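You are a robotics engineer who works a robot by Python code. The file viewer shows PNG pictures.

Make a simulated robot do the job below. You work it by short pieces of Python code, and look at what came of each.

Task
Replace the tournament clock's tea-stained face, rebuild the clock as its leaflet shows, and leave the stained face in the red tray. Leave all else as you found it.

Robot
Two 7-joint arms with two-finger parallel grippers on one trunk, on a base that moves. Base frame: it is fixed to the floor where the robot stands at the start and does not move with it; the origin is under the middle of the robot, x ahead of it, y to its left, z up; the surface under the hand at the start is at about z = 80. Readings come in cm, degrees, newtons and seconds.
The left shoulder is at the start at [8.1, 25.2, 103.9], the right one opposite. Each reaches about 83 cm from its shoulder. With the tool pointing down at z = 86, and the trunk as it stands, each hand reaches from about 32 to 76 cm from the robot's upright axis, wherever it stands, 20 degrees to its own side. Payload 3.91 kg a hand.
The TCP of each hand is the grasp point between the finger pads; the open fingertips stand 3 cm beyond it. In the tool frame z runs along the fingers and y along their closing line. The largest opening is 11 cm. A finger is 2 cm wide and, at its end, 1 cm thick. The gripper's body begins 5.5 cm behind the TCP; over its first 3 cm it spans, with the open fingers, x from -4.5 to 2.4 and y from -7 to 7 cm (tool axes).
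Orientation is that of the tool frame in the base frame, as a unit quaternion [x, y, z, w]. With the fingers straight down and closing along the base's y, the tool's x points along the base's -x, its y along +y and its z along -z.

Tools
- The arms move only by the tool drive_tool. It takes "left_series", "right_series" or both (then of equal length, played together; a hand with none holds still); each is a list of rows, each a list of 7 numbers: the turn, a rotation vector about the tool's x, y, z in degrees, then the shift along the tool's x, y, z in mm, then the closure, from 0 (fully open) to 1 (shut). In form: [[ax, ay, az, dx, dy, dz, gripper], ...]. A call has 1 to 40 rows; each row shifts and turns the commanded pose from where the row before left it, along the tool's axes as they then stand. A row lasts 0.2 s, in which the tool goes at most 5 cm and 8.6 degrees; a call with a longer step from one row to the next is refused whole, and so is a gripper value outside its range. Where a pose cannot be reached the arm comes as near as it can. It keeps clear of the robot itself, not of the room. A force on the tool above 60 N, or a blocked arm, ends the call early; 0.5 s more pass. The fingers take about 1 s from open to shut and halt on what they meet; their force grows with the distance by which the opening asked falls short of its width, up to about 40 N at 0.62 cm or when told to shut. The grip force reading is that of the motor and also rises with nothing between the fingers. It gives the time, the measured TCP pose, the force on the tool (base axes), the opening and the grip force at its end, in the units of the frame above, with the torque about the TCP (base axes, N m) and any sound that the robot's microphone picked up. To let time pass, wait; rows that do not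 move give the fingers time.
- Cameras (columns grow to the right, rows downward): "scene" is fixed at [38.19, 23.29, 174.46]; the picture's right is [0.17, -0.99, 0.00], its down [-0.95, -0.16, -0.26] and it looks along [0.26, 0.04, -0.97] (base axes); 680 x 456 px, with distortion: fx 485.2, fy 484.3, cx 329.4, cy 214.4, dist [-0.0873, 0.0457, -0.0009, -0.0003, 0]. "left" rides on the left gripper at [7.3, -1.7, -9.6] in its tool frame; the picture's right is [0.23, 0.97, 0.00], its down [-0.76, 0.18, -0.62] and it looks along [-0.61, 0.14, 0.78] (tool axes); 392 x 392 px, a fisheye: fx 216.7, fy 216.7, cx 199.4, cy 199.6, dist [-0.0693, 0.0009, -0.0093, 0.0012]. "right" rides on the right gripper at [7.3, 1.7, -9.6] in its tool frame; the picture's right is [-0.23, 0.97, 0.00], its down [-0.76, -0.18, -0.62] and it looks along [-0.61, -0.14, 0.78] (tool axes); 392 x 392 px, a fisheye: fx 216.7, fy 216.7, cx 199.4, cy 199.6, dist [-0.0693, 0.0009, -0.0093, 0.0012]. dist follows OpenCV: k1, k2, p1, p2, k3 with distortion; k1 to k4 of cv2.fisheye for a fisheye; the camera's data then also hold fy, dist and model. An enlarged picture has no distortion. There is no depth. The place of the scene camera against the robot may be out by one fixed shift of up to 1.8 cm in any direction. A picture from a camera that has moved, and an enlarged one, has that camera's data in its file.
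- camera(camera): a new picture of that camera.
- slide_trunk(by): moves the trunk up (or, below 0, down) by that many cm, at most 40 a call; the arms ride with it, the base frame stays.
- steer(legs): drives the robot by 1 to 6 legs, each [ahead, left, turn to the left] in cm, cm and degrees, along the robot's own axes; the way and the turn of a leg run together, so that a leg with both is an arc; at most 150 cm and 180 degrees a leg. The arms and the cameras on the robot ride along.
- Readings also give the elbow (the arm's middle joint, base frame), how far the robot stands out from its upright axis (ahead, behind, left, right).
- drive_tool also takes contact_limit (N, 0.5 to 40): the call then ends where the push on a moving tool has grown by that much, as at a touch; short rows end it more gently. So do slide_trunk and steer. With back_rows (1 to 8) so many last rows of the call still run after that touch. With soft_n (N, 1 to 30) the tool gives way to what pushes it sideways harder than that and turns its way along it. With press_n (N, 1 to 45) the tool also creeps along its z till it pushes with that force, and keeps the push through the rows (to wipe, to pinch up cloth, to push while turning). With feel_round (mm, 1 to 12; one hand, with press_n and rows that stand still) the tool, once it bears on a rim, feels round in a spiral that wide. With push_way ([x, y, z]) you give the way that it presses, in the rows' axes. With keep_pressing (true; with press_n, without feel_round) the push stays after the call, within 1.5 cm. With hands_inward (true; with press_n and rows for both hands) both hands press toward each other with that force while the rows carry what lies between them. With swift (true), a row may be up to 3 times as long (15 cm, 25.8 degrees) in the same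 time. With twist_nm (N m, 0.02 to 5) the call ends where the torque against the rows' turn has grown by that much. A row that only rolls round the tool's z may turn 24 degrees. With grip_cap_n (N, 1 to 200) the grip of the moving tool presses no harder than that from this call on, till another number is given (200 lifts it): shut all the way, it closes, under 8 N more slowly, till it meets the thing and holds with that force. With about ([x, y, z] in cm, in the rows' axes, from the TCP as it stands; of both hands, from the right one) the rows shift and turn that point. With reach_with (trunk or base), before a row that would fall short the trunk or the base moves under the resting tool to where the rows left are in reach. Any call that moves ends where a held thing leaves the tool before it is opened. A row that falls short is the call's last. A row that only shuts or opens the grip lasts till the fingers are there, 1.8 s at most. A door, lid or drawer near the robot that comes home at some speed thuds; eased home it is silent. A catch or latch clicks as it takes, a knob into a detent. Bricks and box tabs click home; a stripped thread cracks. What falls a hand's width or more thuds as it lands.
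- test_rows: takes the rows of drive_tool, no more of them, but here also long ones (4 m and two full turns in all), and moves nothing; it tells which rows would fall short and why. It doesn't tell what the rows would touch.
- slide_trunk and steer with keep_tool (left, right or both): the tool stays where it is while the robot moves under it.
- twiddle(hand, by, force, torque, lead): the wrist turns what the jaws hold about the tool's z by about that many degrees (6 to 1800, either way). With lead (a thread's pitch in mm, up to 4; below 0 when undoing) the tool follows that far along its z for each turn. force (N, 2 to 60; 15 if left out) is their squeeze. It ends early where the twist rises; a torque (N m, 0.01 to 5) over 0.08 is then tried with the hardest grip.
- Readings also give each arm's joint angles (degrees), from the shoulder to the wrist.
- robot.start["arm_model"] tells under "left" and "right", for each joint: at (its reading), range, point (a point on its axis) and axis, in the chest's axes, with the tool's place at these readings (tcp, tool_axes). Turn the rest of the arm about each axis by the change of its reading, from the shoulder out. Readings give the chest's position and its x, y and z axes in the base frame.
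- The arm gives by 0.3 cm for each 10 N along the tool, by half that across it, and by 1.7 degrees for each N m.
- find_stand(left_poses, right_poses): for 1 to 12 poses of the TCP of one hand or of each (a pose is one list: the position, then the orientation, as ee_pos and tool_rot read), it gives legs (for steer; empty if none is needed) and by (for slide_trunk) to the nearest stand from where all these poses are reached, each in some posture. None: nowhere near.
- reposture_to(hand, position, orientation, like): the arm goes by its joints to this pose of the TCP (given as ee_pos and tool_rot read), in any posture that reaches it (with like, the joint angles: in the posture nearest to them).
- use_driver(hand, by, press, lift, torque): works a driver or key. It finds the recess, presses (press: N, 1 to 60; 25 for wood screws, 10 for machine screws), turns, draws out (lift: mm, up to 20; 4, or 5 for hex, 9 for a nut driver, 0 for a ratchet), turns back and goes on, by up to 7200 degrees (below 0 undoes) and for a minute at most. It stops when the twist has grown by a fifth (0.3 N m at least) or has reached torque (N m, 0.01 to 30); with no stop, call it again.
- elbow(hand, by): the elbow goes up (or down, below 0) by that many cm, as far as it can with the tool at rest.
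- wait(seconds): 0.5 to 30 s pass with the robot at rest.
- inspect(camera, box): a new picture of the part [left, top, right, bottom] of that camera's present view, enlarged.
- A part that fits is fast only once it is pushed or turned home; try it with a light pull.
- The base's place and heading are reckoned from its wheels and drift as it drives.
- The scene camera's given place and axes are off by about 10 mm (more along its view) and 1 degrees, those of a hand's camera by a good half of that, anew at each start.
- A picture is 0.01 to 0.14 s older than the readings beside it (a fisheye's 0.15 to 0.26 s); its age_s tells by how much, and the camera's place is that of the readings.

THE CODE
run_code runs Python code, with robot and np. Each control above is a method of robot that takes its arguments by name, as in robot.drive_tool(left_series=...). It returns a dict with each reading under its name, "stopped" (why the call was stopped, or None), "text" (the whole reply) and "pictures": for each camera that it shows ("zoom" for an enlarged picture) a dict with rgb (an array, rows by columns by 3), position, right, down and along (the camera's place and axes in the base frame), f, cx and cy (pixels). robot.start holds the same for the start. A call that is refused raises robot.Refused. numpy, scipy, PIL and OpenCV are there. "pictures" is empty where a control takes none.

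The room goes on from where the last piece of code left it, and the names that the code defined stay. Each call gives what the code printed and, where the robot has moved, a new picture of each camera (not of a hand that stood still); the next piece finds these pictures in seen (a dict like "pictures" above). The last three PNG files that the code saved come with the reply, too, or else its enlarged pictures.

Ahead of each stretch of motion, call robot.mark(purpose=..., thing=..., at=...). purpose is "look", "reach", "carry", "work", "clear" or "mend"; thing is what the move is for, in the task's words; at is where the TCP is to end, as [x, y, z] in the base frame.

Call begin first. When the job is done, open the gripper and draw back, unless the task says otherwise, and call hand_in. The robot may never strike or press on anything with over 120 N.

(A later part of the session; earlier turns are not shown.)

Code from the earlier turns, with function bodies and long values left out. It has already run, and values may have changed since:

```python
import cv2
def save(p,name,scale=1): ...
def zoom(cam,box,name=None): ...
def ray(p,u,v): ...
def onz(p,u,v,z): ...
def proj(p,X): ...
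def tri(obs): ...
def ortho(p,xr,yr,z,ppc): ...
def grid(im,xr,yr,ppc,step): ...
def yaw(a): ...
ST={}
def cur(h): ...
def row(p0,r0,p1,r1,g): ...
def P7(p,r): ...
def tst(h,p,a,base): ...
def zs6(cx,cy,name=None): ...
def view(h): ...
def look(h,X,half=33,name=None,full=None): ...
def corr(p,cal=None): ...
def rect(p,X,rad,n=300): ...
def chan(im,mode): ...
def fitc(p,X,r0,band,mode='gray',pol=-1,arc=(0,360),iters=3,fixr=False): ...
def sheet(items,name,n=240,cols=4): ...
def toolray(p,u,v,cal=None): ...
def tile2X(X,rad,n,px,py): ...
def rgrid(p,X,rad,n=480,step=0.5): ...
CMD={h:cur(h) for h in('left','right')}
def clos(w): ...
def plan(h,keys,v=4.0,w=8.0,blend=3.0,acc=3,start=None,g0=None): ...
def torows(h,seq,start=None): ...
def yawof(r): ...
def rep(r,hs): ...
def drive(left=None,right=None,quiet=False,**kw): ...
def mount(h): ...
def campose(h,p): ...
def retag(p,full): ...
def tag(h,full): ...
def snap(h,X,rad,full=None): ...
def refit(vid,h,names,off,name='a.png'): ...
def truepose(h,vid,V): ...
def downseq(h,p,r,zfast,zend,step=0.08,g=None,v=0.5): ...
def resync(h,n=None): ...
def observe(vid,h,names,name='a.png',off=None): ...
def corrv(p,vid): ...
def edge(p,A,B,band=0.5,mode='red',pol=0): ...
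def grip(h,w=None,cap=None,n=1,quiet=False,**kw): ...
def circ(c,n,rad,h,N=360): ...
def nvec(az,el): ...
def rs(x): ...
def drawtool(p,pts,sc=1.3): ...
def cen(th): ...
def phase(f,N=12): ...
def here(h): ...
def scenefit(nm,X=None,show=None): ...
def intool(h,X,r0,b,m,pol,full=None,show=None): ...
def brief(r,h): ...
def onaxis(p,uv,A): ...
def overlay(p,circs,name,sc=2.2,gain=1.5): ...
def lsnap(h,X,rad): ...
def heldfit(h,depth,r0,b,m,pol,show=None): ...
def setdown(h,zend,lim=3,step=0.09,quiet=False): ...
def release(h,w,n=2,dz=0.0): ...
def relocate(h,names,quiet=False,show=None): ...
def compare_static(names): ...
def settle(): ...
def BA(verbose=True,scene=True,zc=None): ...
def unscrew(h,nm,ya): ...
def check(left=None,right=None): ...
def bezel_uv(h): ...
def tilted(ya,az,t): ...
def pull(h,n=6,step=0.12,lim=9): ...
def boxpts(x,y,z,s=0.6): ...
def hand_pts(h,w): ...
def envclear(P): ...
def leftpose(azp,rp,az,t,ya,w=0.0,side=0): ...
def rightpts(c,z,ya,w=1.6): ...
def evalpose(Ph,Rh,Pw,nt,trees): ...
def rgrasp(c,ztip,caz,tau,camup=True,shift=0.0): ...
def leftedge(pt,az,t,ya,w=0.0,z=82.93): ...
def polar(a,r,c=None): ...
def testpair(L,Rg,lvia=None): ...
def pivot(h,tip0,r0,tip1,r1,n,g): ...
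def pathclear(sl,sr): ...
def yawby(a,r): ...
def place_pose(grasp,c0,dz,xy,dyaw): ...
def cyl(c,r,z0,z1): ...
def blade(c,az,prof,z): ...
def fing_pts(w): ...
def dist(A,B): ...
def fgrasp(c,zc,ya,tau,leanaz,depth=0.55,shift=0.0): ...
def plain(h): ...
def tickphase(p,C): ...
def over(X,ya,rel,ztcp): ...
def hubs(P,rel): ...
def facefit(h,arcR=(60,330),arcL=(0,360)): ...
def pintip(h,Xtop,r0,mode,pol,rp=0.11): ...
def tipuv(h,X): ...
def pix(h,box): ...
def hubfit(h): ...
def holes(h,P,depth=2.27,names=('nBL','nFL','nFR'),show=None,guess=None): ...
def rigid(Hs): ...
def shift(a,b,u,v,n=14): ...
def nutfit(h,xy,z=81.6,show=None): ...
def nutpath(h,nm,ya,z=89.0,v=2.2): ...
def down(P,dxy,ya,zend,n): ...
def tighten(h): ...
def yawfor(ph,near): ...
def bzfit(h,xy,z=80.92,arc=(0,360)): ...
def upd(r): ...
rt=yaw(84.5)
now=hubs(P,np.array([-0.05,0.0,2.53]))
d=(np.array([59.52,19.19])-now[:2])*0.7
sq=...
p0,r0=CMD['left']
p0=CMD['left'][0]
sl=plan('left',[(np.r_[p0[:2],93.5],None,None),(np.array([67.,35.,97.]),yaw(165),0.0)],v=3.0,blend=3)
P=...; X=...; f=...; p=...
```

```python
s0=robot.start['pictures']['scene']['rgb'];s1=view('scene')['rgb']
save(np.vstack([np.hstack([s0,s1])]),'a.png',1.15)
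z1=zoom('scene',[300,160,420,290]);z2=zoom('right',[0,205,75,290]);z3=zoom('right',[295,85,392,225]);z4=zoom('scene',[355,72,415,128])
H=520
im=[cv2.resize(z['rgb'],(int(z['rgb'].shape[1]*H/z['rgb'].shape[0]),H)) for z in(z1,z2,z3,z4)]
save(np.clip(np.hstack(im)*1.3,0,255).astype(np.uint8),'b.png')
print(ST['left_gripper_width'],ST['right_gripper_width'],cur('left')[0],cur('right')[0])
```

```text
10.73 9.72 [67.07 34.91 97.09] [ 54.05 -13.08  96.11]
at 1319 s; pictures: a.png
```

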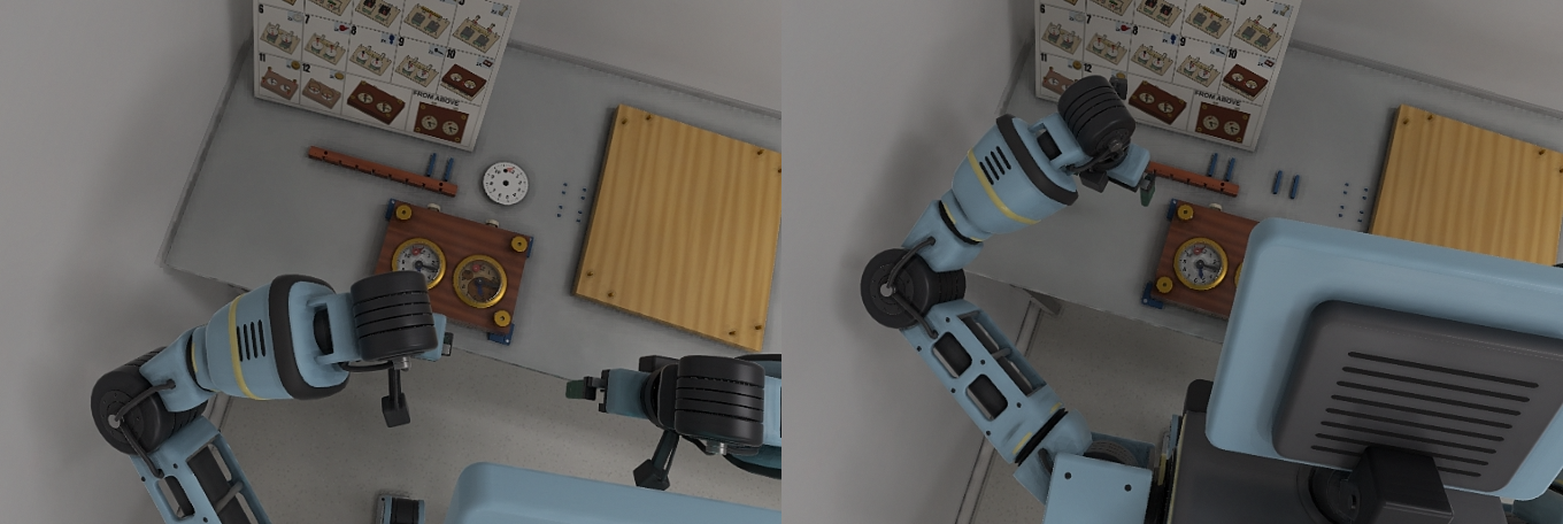

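```python
save(np.clip(np.hstack([cv2.resize(z2['rgb'],(460,520)),cv2.resize(z3['rgb'],(400,520))])*1.4,0,255).astype(np.uint8),'d.png',1.4)
save(np.clip(np.hstack([cv2.resize(z1['rgb'],(680,456)),cv2.resize(z4['rgb'],(680,456))])*1.3,0,255).astype(np.uint8),'e.png')
```

```text
at 1319 s; pictures: d.png, e.png
```

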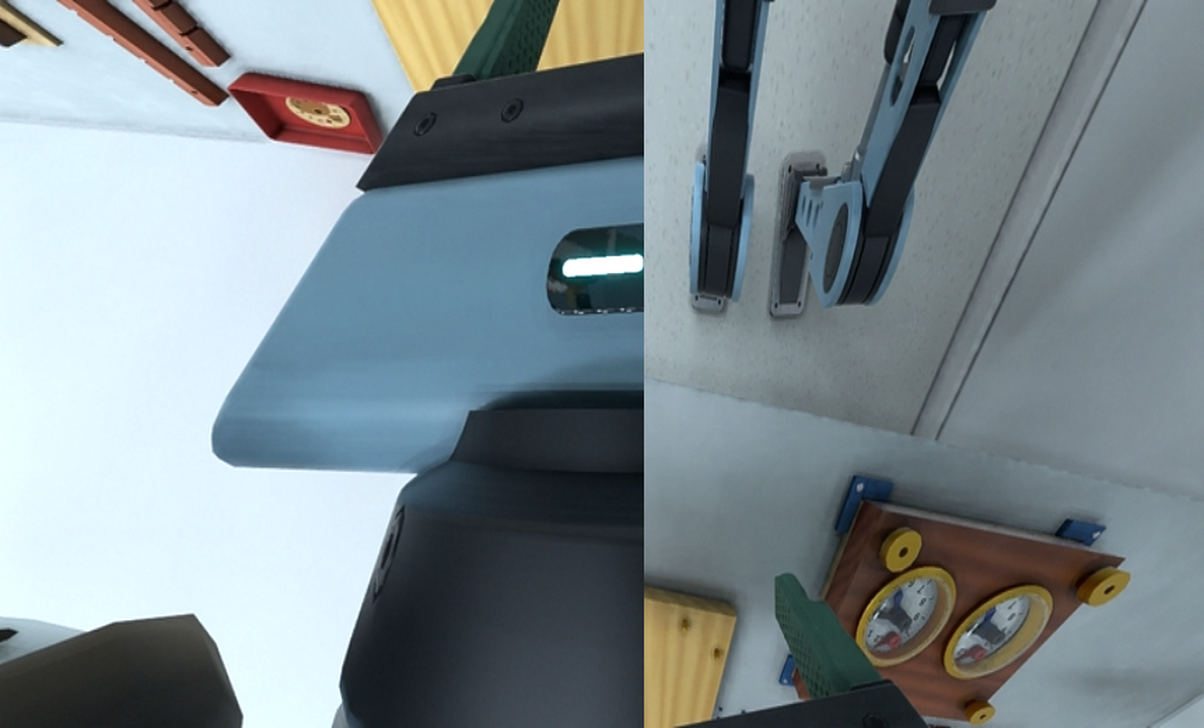

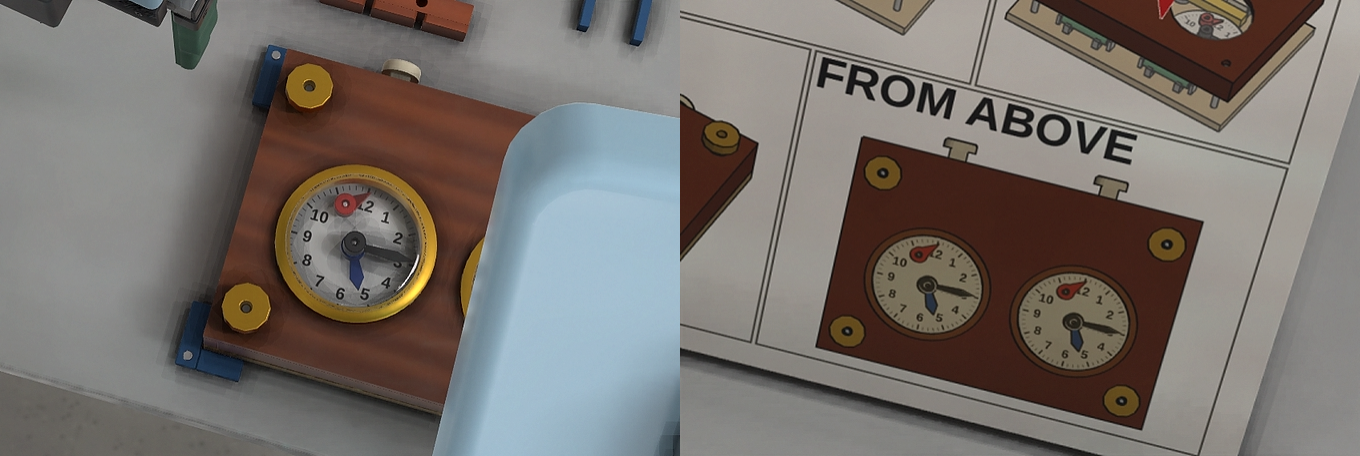

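Request:
hand_in()

```text
Handed in.
```

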